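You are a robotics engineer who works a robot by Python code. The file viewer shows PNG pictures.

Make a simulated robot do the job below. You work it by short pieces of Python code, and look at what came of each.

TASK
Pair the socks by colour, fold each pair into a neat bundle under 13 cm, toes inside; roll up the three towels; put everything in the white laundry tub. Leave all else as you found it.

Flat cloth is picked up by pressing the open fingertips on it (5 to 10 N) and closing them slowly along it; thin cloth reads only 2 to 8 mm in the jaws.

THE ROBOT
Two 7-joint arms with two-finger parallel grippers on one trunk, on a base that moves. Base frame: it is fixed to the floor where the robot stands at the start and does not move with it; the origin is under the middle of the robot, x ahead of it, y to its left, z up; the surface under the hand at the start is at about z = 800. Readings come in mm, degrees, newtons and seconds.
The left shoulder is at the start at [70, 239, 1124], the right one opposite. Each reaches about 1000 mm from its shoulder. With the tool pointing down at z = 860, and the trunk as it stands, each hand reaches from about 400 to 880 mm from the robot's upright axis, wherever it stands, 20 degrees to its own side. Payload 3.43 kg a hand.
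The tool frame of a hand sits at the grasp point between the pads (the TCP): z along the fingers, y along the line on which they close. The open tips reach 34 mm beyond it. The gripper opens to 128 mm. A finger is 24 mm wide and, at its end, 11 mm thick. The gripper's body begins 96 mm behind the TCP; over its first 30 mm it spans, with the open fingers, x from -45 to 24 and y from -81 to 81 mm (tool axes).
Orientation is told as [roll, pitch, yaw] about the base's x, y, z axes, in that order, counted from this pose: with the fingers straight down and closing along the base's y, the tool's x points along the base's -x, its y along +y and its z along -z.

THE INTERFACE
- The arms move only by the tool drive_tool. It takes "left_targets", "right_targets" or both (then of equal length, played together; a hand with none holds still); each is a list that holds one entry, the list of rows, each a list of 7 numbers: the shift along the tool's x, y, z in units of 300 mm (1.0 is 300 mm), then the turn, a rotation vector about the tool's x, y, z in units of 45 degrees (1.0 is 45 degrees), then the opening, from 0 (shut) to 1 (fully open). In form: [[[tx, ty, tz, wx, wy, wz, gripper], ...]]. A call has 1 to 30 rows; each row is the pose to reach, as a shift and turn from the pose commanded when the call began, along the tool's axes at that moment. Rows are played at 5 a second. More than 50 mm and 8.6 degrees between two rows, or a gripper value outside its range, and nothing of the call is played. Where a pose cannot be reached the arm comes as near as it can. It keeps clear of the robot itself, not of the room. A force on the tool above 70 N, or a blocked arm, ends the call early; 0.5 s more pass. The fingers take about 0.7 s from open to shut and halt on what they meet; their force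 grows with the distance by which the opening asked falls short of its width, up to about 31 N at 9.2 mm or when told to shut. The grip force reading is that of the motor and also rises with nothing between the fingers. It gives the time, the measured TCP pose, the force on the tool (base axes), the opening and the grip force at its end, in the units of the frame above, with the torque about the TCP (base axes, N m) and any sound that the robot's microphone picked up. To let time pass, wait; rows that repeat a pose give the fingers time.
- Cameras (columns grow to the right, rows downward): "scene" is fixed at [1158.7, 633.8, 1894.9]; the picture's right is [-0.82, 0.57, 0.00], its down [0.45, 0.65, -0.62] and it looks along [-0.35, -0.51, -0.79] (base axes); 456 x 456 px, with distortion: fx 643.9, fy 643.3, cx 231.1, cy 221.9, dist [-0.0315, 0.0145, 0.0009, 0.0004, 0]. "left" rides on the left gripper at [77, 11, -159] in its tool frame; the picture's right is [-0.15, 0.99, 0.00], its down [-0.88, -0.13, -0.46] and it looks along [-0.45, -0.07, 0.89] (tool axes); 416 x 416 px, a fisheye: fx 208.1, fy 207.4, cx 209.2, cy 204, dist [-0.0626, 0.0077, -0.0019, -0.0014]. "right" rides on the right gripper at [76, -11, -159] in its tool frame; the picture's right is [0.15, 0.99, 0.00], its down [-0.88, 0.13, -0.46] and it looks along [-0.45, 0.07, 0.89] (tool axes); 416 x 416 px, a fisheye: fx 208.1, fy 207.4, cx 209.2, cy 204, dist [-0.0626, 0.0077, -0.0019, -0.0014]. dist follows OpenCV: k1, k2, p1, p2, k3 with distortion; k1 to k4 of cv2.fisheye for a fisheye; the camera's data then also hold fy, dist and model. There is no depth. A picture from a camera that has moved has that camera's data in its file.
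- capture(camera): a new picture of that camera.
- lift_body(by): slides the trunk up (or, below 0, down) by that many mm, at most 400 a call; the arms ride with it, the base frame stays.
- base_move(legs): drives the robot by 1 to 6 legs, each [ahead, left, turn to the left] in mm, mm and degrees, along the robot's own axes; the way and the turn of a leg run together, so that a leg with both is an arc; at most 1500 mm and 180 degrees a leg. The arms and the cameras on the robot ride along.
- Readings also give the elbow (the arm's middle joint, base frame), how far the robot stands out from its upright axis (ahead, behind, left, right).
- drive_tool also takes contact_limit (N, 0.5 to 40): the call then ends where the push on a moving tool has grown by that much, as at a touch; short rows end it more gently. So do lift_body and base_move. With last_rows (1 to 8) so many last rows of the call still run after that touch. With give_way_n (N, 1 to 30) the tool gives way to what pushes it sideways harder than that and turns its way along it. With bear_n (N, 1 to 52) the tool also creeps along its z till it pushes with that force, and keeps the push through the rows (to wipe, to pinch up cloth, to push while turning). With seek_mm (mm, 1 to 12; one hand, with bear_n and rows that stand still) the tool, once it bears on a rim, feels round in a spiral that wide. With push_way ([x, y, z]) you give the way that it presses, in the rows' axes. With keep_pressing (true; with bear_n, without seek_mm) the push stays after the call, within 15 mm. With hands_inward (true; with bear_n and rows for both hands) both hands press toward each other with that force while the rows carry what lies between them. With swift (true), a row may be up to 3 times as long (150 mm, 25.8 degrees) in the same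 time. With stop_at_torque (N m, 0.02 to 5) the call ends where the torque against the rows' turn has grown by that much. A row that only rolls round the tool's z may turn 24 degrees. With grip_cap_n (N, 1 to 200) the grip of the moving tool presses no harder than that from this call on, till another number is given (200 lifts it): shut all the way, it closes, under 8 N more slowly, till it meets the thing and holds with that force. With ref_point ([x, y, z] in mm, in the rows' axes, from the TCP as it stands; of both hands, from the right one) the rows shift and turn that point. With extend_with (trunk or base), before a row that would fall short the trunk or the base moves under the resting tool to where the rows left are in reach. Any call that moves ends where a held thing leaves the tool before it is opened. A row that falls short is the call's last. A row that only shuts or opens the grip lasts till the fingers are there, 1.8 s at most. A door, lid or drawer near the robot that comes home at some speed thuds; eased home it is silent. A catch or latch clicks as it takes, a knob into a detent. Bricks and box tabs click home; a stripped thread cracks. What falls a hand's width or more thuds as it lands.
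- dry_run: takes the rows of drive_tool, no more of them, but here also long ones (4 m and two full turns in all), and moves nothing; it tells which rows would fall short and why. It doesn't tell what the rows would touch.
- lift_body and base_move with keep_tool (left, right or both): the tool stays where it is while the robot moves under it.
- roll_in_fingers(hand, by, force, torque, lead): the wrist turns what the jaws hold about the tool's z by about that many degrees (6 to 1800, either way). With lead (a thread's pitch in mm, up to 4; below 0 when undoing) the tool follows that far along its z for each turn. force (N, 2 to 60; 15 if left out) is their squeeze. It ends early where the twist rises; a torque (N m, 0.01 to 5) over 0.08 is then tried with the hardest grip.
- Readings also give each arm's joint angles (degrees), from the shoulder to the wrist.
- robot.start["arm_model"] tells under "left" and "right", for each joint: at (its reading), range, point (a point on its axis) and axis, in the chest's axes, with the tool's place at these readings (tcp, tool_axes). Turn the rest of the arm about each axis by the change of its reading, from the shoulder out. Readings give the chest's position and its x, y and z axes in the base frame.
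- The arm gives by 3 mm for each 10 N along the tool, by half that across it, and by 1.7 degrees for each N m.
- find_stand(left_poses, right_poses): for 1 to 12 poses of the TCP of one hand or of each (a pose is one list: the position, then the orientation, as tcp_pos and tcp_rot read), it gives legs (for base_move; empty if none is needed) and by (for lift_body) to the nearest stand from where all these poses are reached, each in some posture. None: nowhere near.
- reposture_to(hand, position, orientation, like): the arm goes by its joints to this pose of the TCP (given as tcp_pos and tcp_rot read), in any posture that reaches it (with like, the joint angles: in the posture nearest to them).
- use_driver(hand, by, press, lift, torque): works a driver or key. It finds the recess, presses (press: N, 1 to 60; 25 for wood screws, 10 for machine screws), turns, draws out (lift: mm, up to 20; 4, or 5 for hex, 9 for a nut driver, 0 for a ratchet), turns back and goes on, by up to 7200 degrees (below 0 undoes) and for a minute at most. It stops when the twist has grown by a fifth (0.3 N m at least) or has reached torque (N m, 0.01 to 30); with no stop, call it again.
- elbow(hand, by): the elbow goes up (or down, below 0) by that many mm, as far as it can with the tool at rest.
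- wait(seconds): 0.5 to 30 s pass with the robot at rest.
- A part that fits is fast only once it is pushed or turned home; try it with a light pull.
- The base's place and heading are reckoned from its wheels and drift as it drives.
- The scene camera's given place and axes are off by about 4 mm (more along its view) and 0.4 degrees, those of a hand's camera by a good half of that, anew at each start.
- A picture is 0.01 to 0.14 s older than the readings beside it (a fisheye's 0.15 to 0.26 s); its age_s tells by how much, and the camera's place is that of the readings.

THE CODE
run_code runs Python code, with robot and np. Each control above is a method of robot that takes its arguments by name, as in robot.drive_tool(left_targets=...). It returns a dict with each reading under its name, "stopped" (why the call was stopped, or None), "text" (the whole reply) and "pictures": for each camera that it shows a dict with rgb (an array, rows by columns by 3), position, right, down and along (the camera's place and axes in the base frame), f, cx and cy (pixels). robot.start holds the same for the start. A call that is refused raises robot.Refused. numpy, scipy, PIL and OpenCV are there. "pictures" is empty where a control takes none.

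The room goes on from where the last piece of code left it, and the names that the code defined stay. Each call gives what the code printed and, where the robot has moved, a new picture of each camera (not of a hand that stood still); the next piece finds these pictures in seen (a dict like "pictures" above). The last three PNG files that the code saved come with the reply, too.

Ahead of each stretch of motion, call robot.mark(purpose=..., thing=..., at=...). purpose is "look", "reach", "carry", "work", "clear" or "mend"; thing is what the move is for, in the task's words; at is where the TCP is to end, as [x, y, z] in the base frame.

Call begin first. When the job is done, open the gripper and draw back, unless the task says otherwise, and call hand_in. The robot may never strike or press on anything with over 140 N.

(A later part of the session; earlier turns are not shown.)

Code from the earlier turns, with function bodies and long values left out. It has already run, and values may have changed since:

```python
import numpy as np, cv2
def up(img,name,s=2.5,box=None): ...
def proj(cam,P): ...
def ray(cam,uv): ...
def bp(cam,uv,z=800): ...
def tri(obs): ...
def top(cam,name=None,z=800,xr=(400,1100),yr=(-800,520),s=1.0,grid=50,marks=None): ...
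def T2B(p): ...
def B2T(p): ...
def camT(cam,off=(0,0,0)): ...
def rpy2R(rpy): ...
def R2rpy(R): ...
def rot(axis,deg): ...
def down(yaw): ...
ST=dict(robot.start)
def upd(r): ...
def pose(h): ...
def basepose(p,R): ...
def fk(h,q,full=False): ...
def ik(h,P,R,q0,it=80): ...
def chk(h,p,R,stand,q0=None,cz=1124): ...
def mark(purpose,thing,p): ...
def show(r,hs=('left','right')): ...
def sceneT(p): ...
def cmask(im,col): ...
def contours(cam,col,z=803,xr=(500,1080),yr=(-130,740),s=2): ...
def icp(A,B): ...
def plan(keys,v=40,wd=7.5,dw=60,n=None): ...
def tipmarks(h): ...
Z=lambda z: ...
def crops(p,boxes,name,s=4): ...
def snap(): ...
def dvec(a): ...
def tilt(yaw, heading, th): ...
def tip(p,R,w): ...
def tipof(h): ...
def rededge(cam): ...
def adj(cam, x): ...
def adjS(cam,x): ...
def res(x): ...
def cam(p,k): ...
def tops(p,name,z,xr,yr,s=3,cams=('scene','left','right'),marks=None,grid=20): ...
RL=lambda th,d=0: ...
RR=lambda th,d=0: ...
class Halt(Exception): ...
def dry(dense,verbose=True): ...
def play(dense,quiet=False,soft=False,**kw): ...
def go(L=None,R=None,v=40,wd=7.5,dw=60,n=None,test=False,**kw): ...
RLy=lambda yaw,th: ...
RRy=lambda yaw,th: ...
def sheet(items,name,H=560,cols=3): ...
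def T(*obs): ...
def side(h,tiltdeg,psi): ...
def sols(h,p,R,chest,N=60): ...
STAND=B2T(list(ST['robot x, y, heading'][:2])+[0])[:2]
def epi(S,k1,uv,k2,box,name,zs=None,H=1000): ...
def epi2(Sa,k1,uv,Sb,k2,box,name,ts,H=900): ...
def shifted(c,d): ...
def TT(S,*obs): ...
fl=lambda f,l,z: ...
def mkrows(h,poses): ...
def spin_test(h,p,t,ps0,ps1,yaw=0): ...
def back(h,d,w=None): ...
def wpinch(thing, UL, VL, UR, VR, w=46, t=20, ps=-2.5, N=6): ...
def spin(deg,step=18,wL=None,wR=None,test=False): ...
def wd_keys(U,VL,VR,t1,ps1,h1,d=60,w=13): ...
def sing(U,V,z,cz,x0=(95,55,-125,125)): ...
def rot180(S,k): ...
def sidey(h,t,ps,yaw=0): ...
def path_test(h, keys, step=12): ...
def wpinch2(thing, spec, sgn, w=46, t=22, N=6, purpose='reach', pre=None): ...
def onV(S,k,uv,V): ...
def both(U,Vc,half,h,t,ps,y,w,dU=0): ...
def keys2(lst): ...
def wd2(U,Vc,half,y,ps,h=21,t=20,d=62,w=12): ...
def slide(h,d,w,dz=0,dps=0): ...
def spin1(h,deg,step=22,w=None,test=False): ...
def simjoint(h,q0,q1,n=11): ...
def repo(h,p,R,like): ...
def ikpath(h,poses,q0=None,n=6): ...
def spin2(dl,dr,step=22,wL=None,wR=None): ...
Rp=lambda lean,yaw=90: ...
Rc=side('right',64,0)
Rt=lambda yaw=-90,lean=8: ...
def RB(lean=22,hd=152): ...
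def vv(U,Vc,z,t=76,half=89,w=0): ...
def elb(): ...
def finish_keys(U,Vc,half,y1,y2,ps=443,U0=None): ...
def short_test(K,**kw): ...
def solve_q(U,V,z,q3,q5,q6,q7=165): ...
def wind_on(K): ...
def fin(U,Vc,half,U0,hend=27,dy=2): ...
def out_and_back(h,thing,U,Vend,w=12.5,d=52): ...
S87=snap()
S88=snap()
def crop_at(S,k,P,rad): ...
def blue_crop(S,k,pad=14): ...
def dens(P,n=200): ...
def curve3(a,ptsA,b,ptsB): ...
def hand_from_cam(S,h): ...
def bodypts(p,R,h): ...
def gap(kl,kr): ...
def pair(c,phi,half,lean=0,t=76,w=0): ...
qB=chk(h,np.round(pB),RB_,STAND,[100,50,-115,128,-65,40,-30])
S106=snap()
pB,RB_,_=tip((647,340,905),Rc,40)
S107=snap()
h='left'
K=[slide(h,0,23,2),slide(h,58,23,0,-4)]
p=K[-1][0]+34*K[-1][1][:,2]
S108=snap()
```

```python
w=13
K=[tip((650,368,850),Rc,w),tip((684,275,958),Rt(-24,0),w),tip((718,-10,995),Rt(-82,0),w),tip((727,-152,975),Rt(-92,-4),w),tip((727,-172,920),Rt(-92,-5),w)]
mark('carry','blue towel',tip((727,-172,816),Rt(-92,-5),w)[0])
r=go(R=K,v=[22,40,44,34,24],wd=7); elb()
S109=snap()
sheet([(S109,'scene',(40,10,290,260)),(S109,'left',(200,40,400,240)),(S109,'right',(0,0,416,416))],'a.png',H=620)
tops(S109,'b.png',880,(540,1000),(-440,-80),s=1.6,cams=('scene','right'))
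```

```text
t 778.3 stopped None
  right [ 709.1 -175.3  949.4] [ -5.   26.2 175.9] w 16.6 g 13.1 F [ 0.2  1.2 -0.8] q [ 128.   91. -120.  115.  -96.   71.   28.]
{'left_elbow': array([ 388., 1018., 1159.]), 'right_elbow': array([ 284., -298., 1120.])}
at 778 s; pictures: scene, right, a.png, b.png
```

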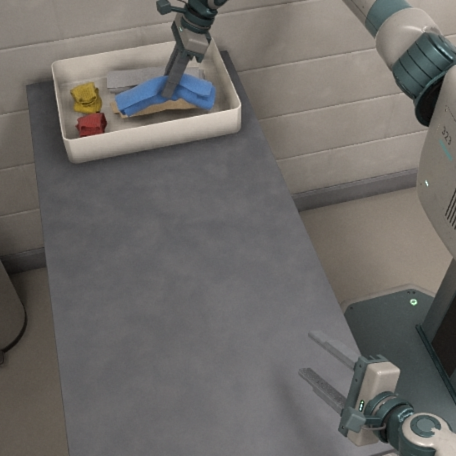

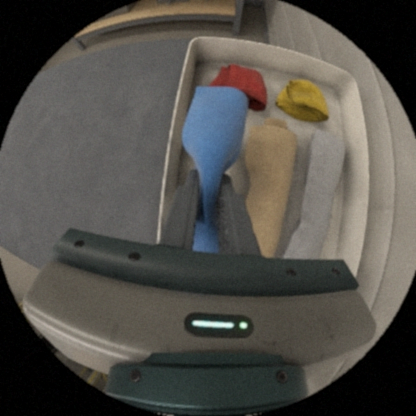

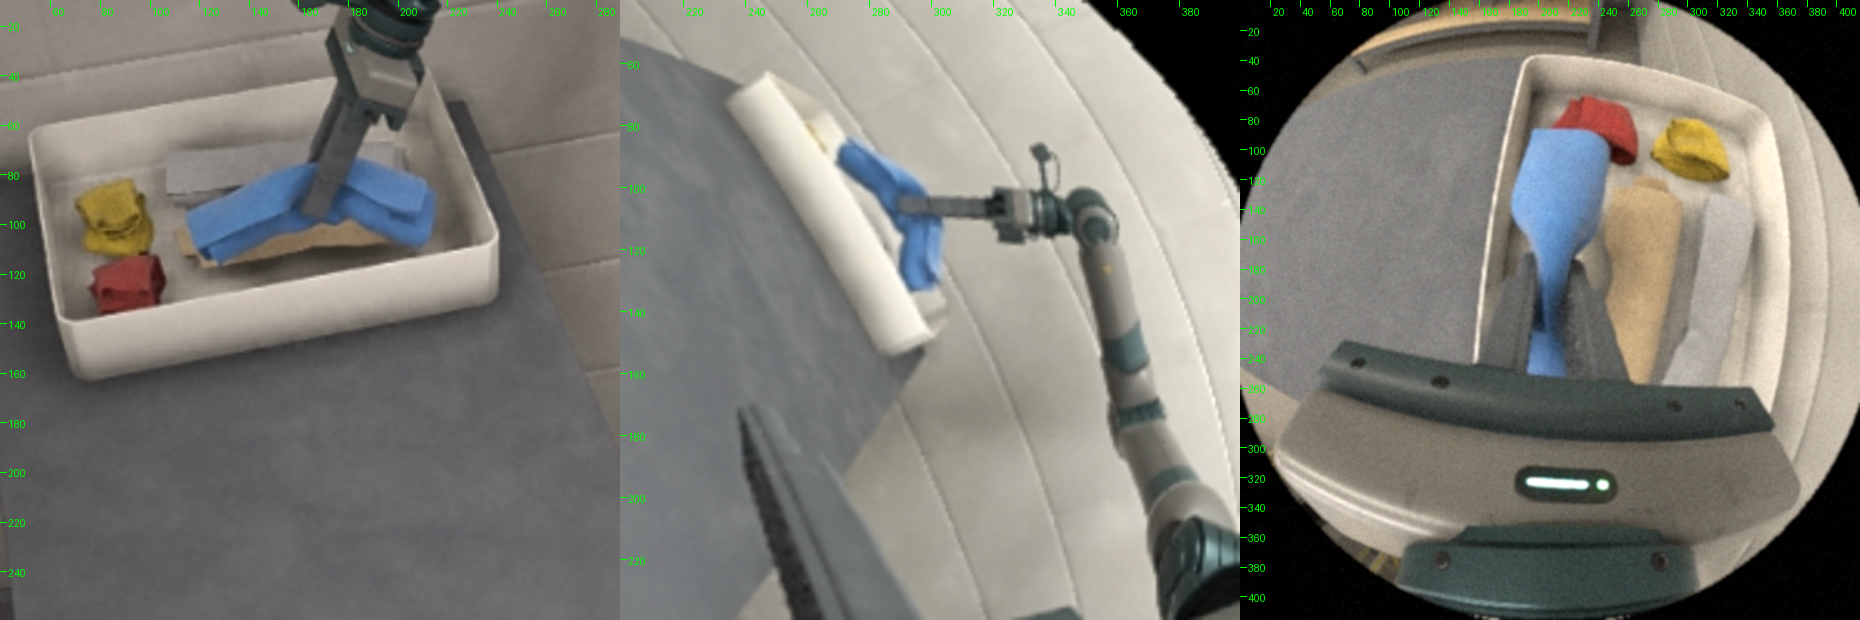

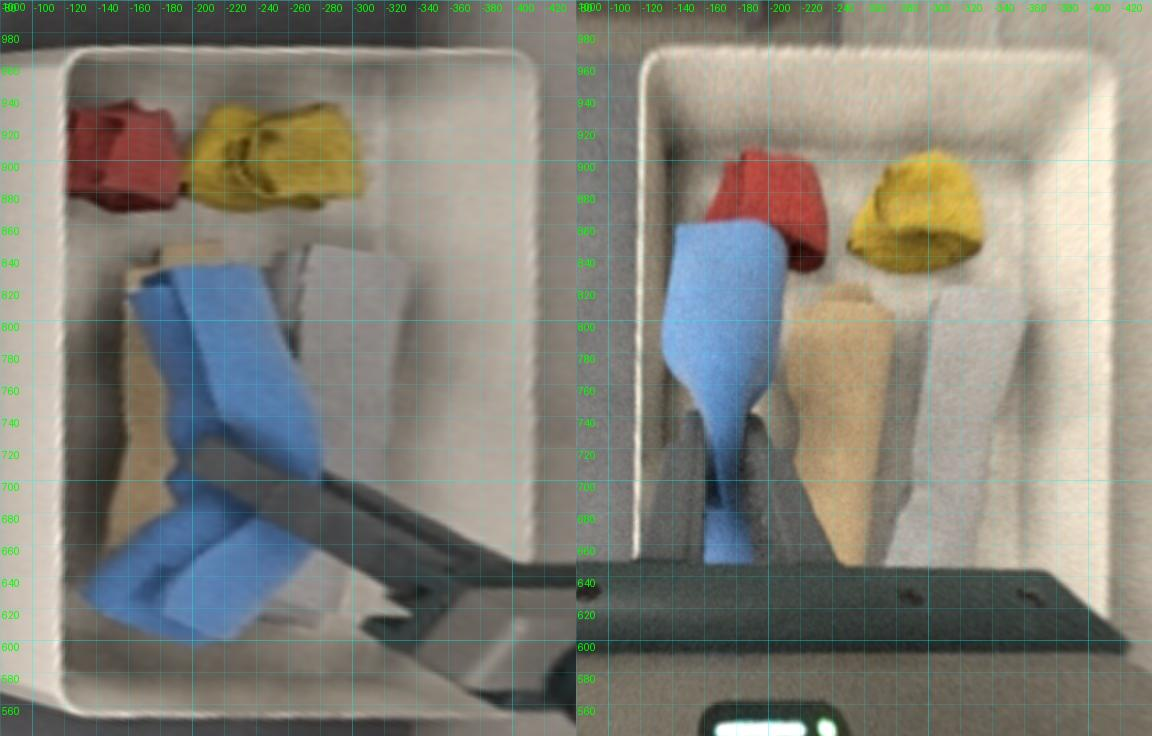

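```python
R_=Rt(-92,-5)
r=go(R=[tip((727,-171,850),R_,13),tip((727,-171,817),R_,13)],n=[4,3])
p=tipof('right')
K=[tip(p+np.array([0,-2,0]),R_,52),tip(p+np.array([0,-2,0])-R_[:,2]*80,R_,56),tip((672,-190,975),Rt(-90,-3),70)]
mark('clear','blue towel',K[-1][0])
r=go(R=K,n=[4,4,2],v=30)
S110=snap()
sheet([(S110,'scene',(40,10,290,260)),(S110,'right',(60,0,400,340))],'a.png',H=900)
```

```text
t 780.3 stopped None
  right [ 712.6 -172.2  849.3] [ -5.9  25.9 175.3] w 16.8 g 13.9 F [-0.1  0.4  3.8] q [ 116.   90. -126.  114. -102.   56.   31.]
t 783.5 stopped None
  right [ 658.  -191.8 1003.9] [ -3.5  25.4 178.2] w 70.0 g 0.1 F [ 0.3  0.9 -0.3] q [ 124.   96. -104.  118.  -91.   84.   23.]
at 784 s; pictures: scene, right, a.png
```

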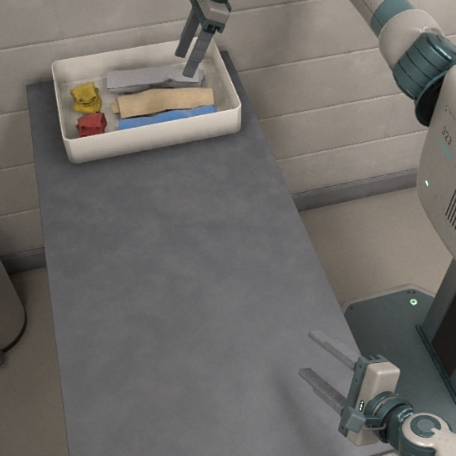

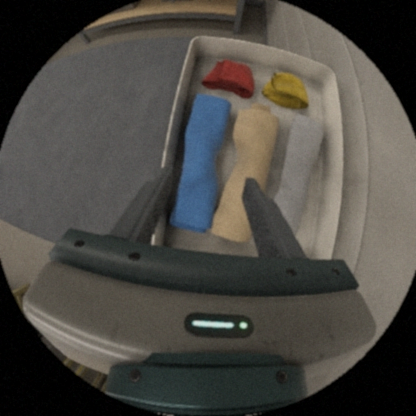

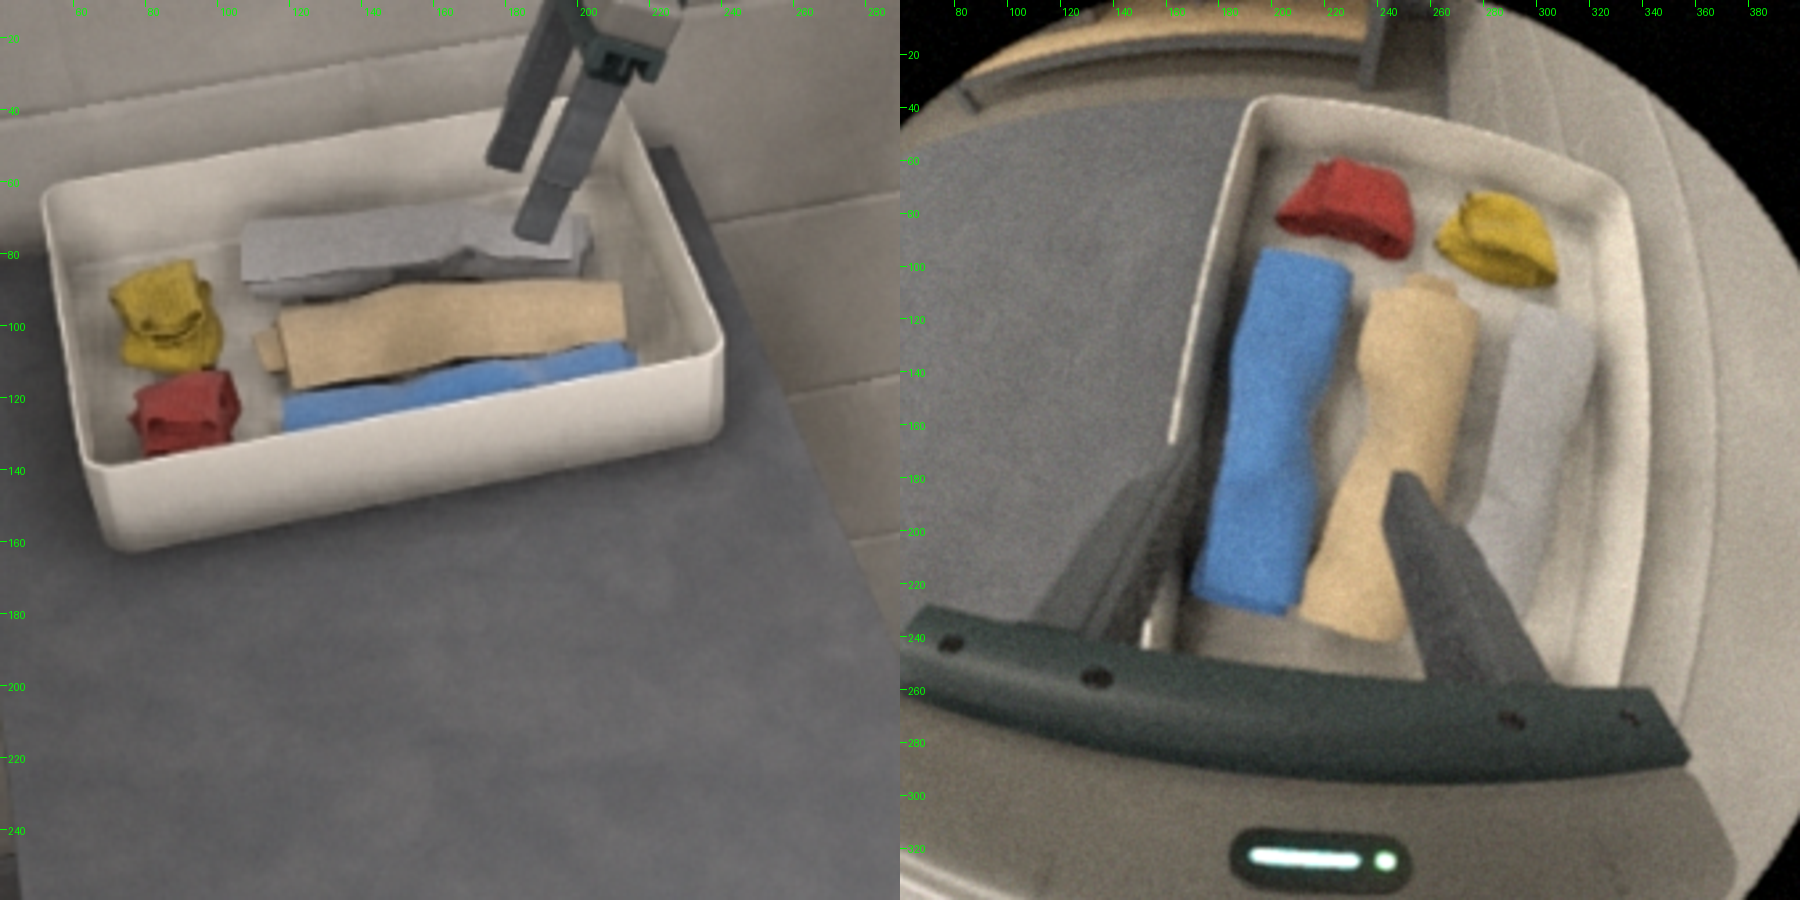

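```python
tops(S110,'a.png',825,(550,990),(-420,-100),s=2.2,cams=('scene','right'))
S0_=robot.start['pictures']
sheet([(S0_,'scene',(0,0,456,456)),(S110,'scene',(0,0,456,456))],'b.png',H=800)
import scipy.ndimage as ndi
from scipy.spatial.distance import pdist
for S,k in((S87,'right'),(S110,'right'),(S110,'scene')):
    a=S[k]['rgb'].astype(int); c=cam(S,k)
    for nm,m in(('red',(a[...,0]>1.7*a[...,1])&(a[...,0]>45)),('yellow',(a[...,2]<0.45*a[...,1])&(a[...,1]>0.65*a[...,0])&(a[...,0]>50))):
        l,n=ndi.label(ndi.binary_opening(m)); best=None
        for i in range(1,n+1):
            ys,xs=np.nonzero(l==i)
            if len(xs)<100: continue
            P=bp(c,np.c_[xs,ys].astype(float),822)
            if 840<P[:,0].mean()<980 and -400<P[:,1].mean()<-120: print(k,nm,np.round(P.min(0)),np.round(P.max(0)),'max extent',round(pdist(P[::2,:2]).max()))
```

```text
right red [ 861. -251.  822.] [ 957. -153.  822.] max extent 112
right yellow [ 860. -367.  822.] [ 951. -275.  822.] max extent 97
right red [ 861. -251.  822.] [ 955. -152.  822.] max extent 105
right yellow [ 861. -367.  822.] [ 948. -276.  822.] max extent 98
scene red [ 868. -258.  822.] [ 937. -186.  822.] max extent 83
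scene yellow [ 874. -367.  822.] [ 934. -265.  822.] max extent 103
at 784 s; pictures: a.png, b.png
```

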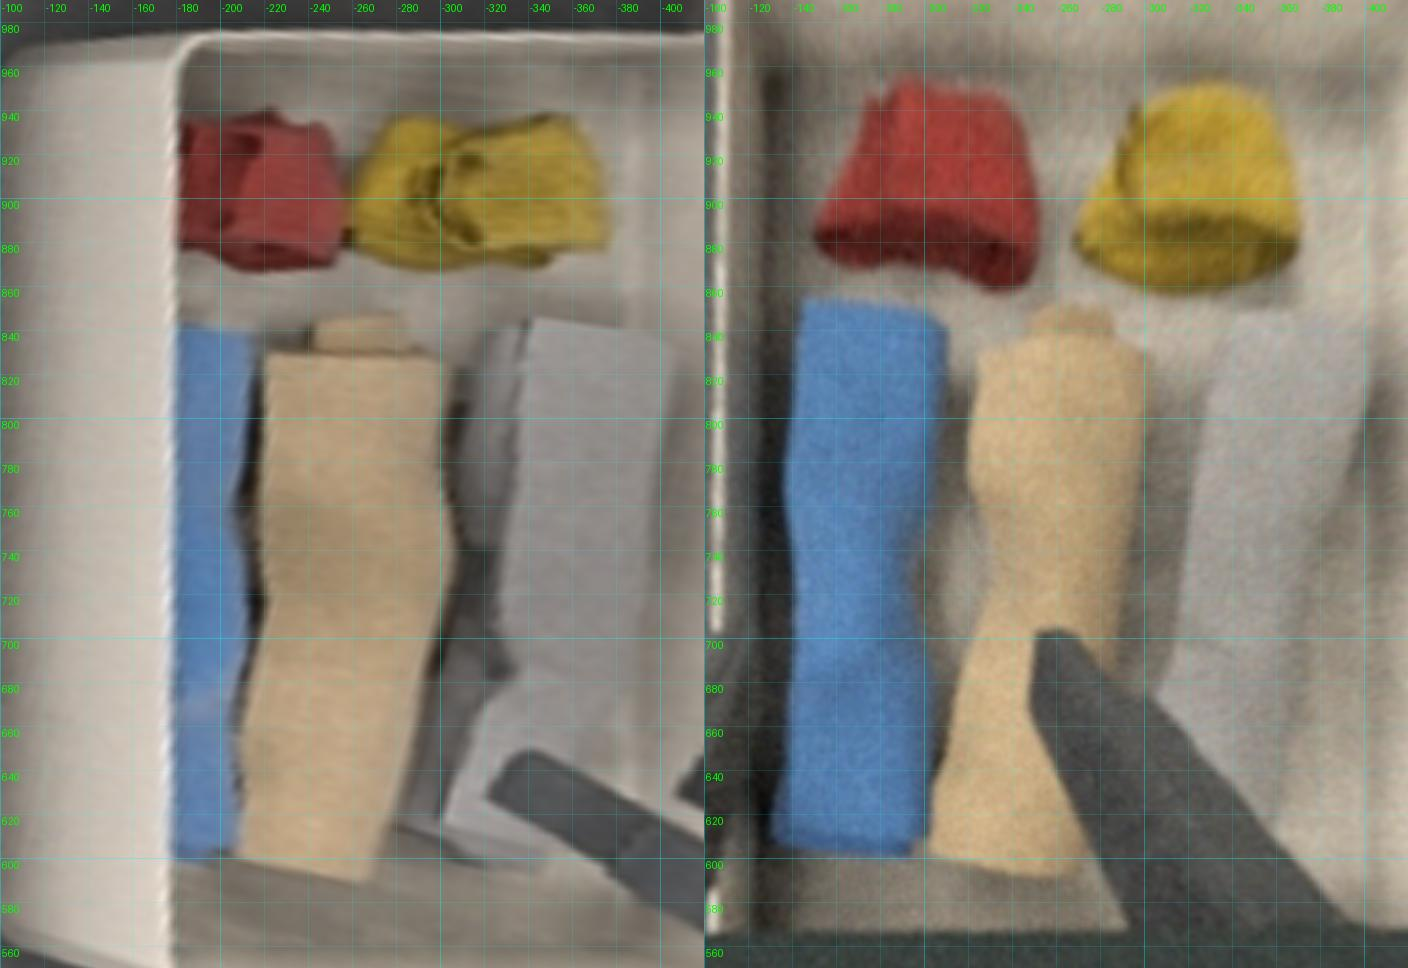

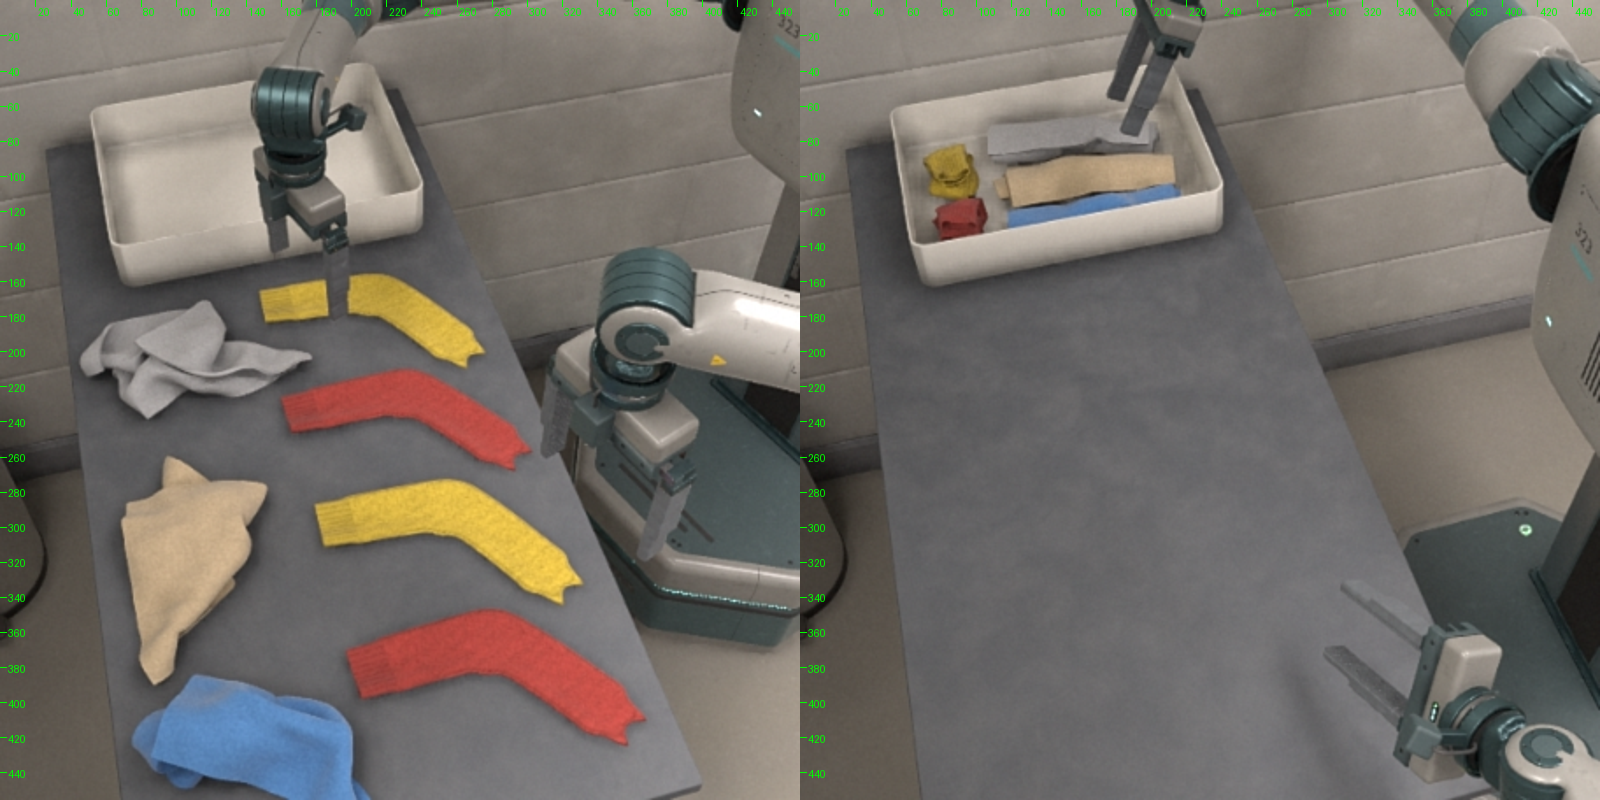

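```python
KR=[tip((650,-40,1050),Rt(-82,0),128)]
pl,Rl_=pose('left'); KL=[(pl+np.array([5,30,85]),Rl_,128)]
mark('clear','white laundry tub',KR[0][0])
try:
    r=go(L=KL,R=KR,v=32,n=[6])
except Halt as e:
    r=go(R=KR,L=[(None,None,128)],v=32,n=[6])
S111=snap()
sheet([(S111,'scene',(40,10,290,260)),(S111,'right',(60,0,400,340))],'a.png',H=900)
```

```text
6 rows; left hand would fall short: row 4, 5, 6 (row 4: joint 3, 7 at its end (1 is at the shoulder); short by 16.0 mm and 0.0 degrees; another posture of the arm reaches the last pose; with extend_with the robot looks for a place from which the rows are in reach)
t 786.1 stopped None
  left [616.8 556.6 910. ] [  61.3   26.8 -175.9] w 128.0 g 0.1 F [-2.3  2.4  0.9] q [ 118.   74. -145.  138.  152.   -8.  158.]
  right [ 634.7  -42.3 1080.4] [   0.    26.2 -171.8] w 128.0 g 0.1 F [-0.4  0.2 -0.1] q [ 132.   84. -100.  133.  -83.   90.   42.]
at 786 s; pictures: scene, right, left, a.png
```

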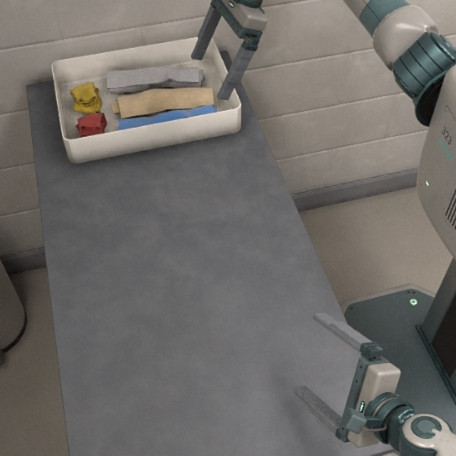

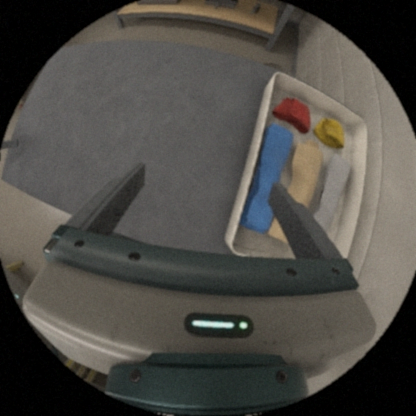

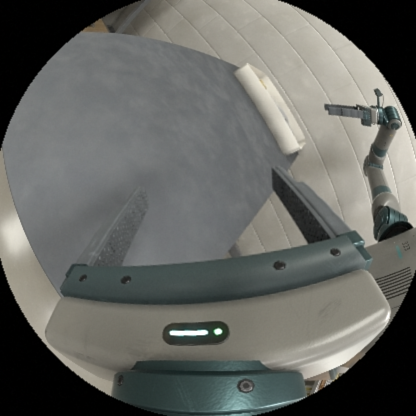

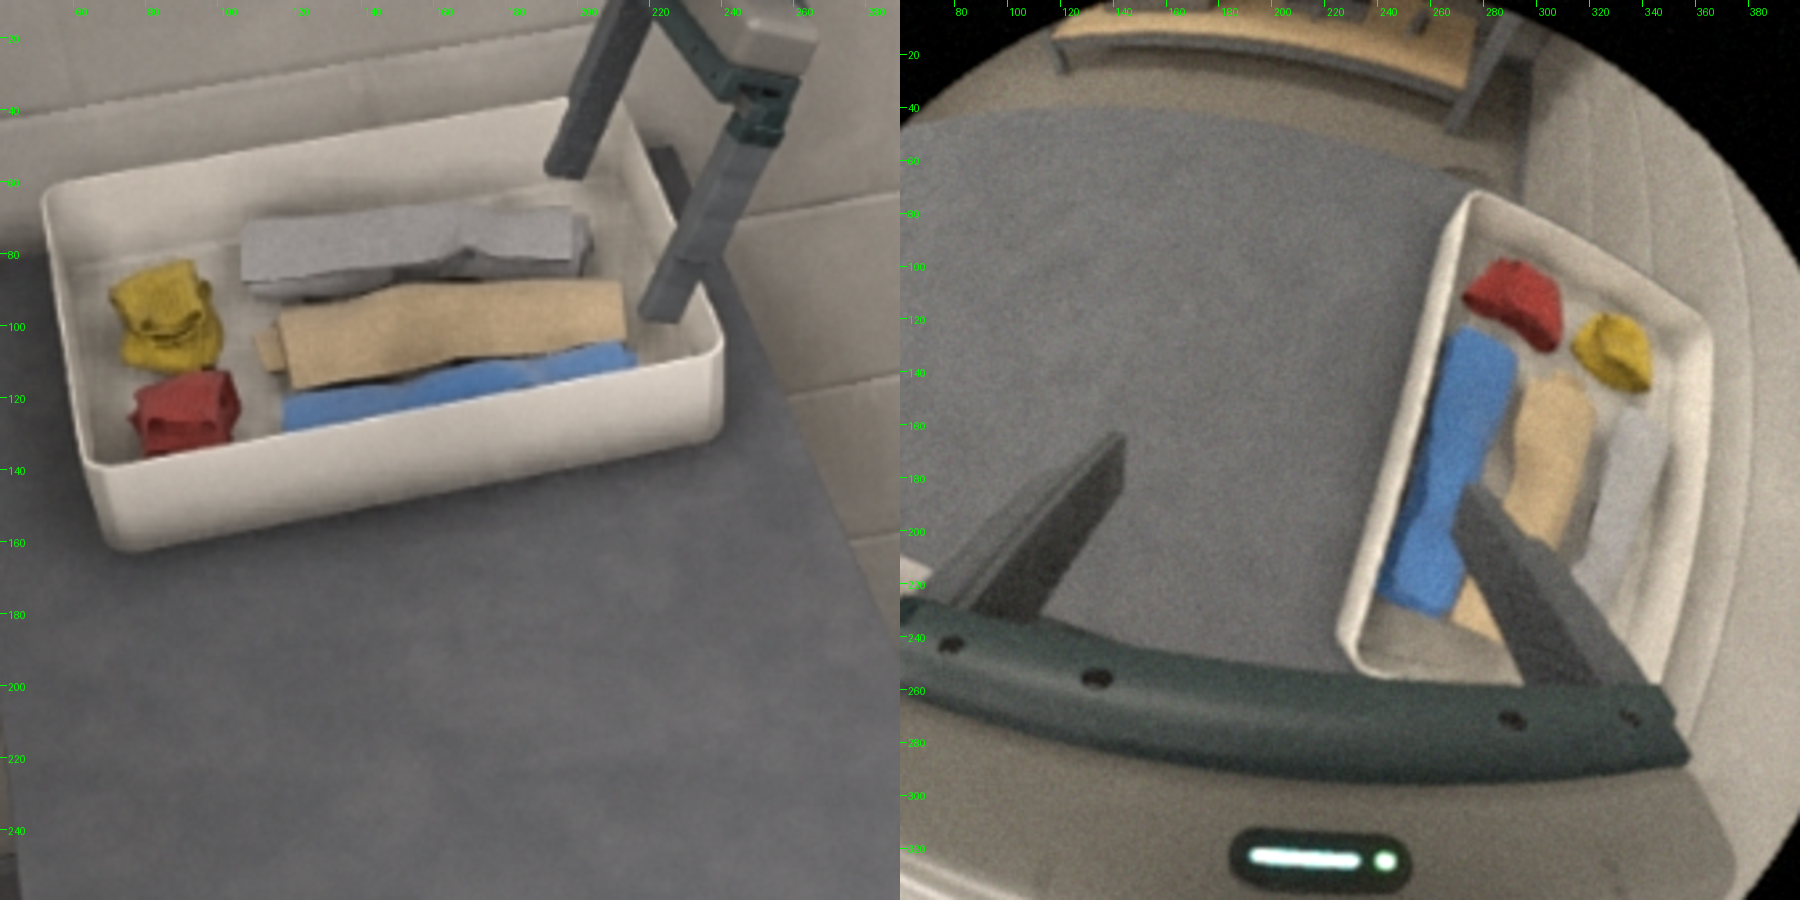

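Request:
hand_in()

```text
Handed in.
```

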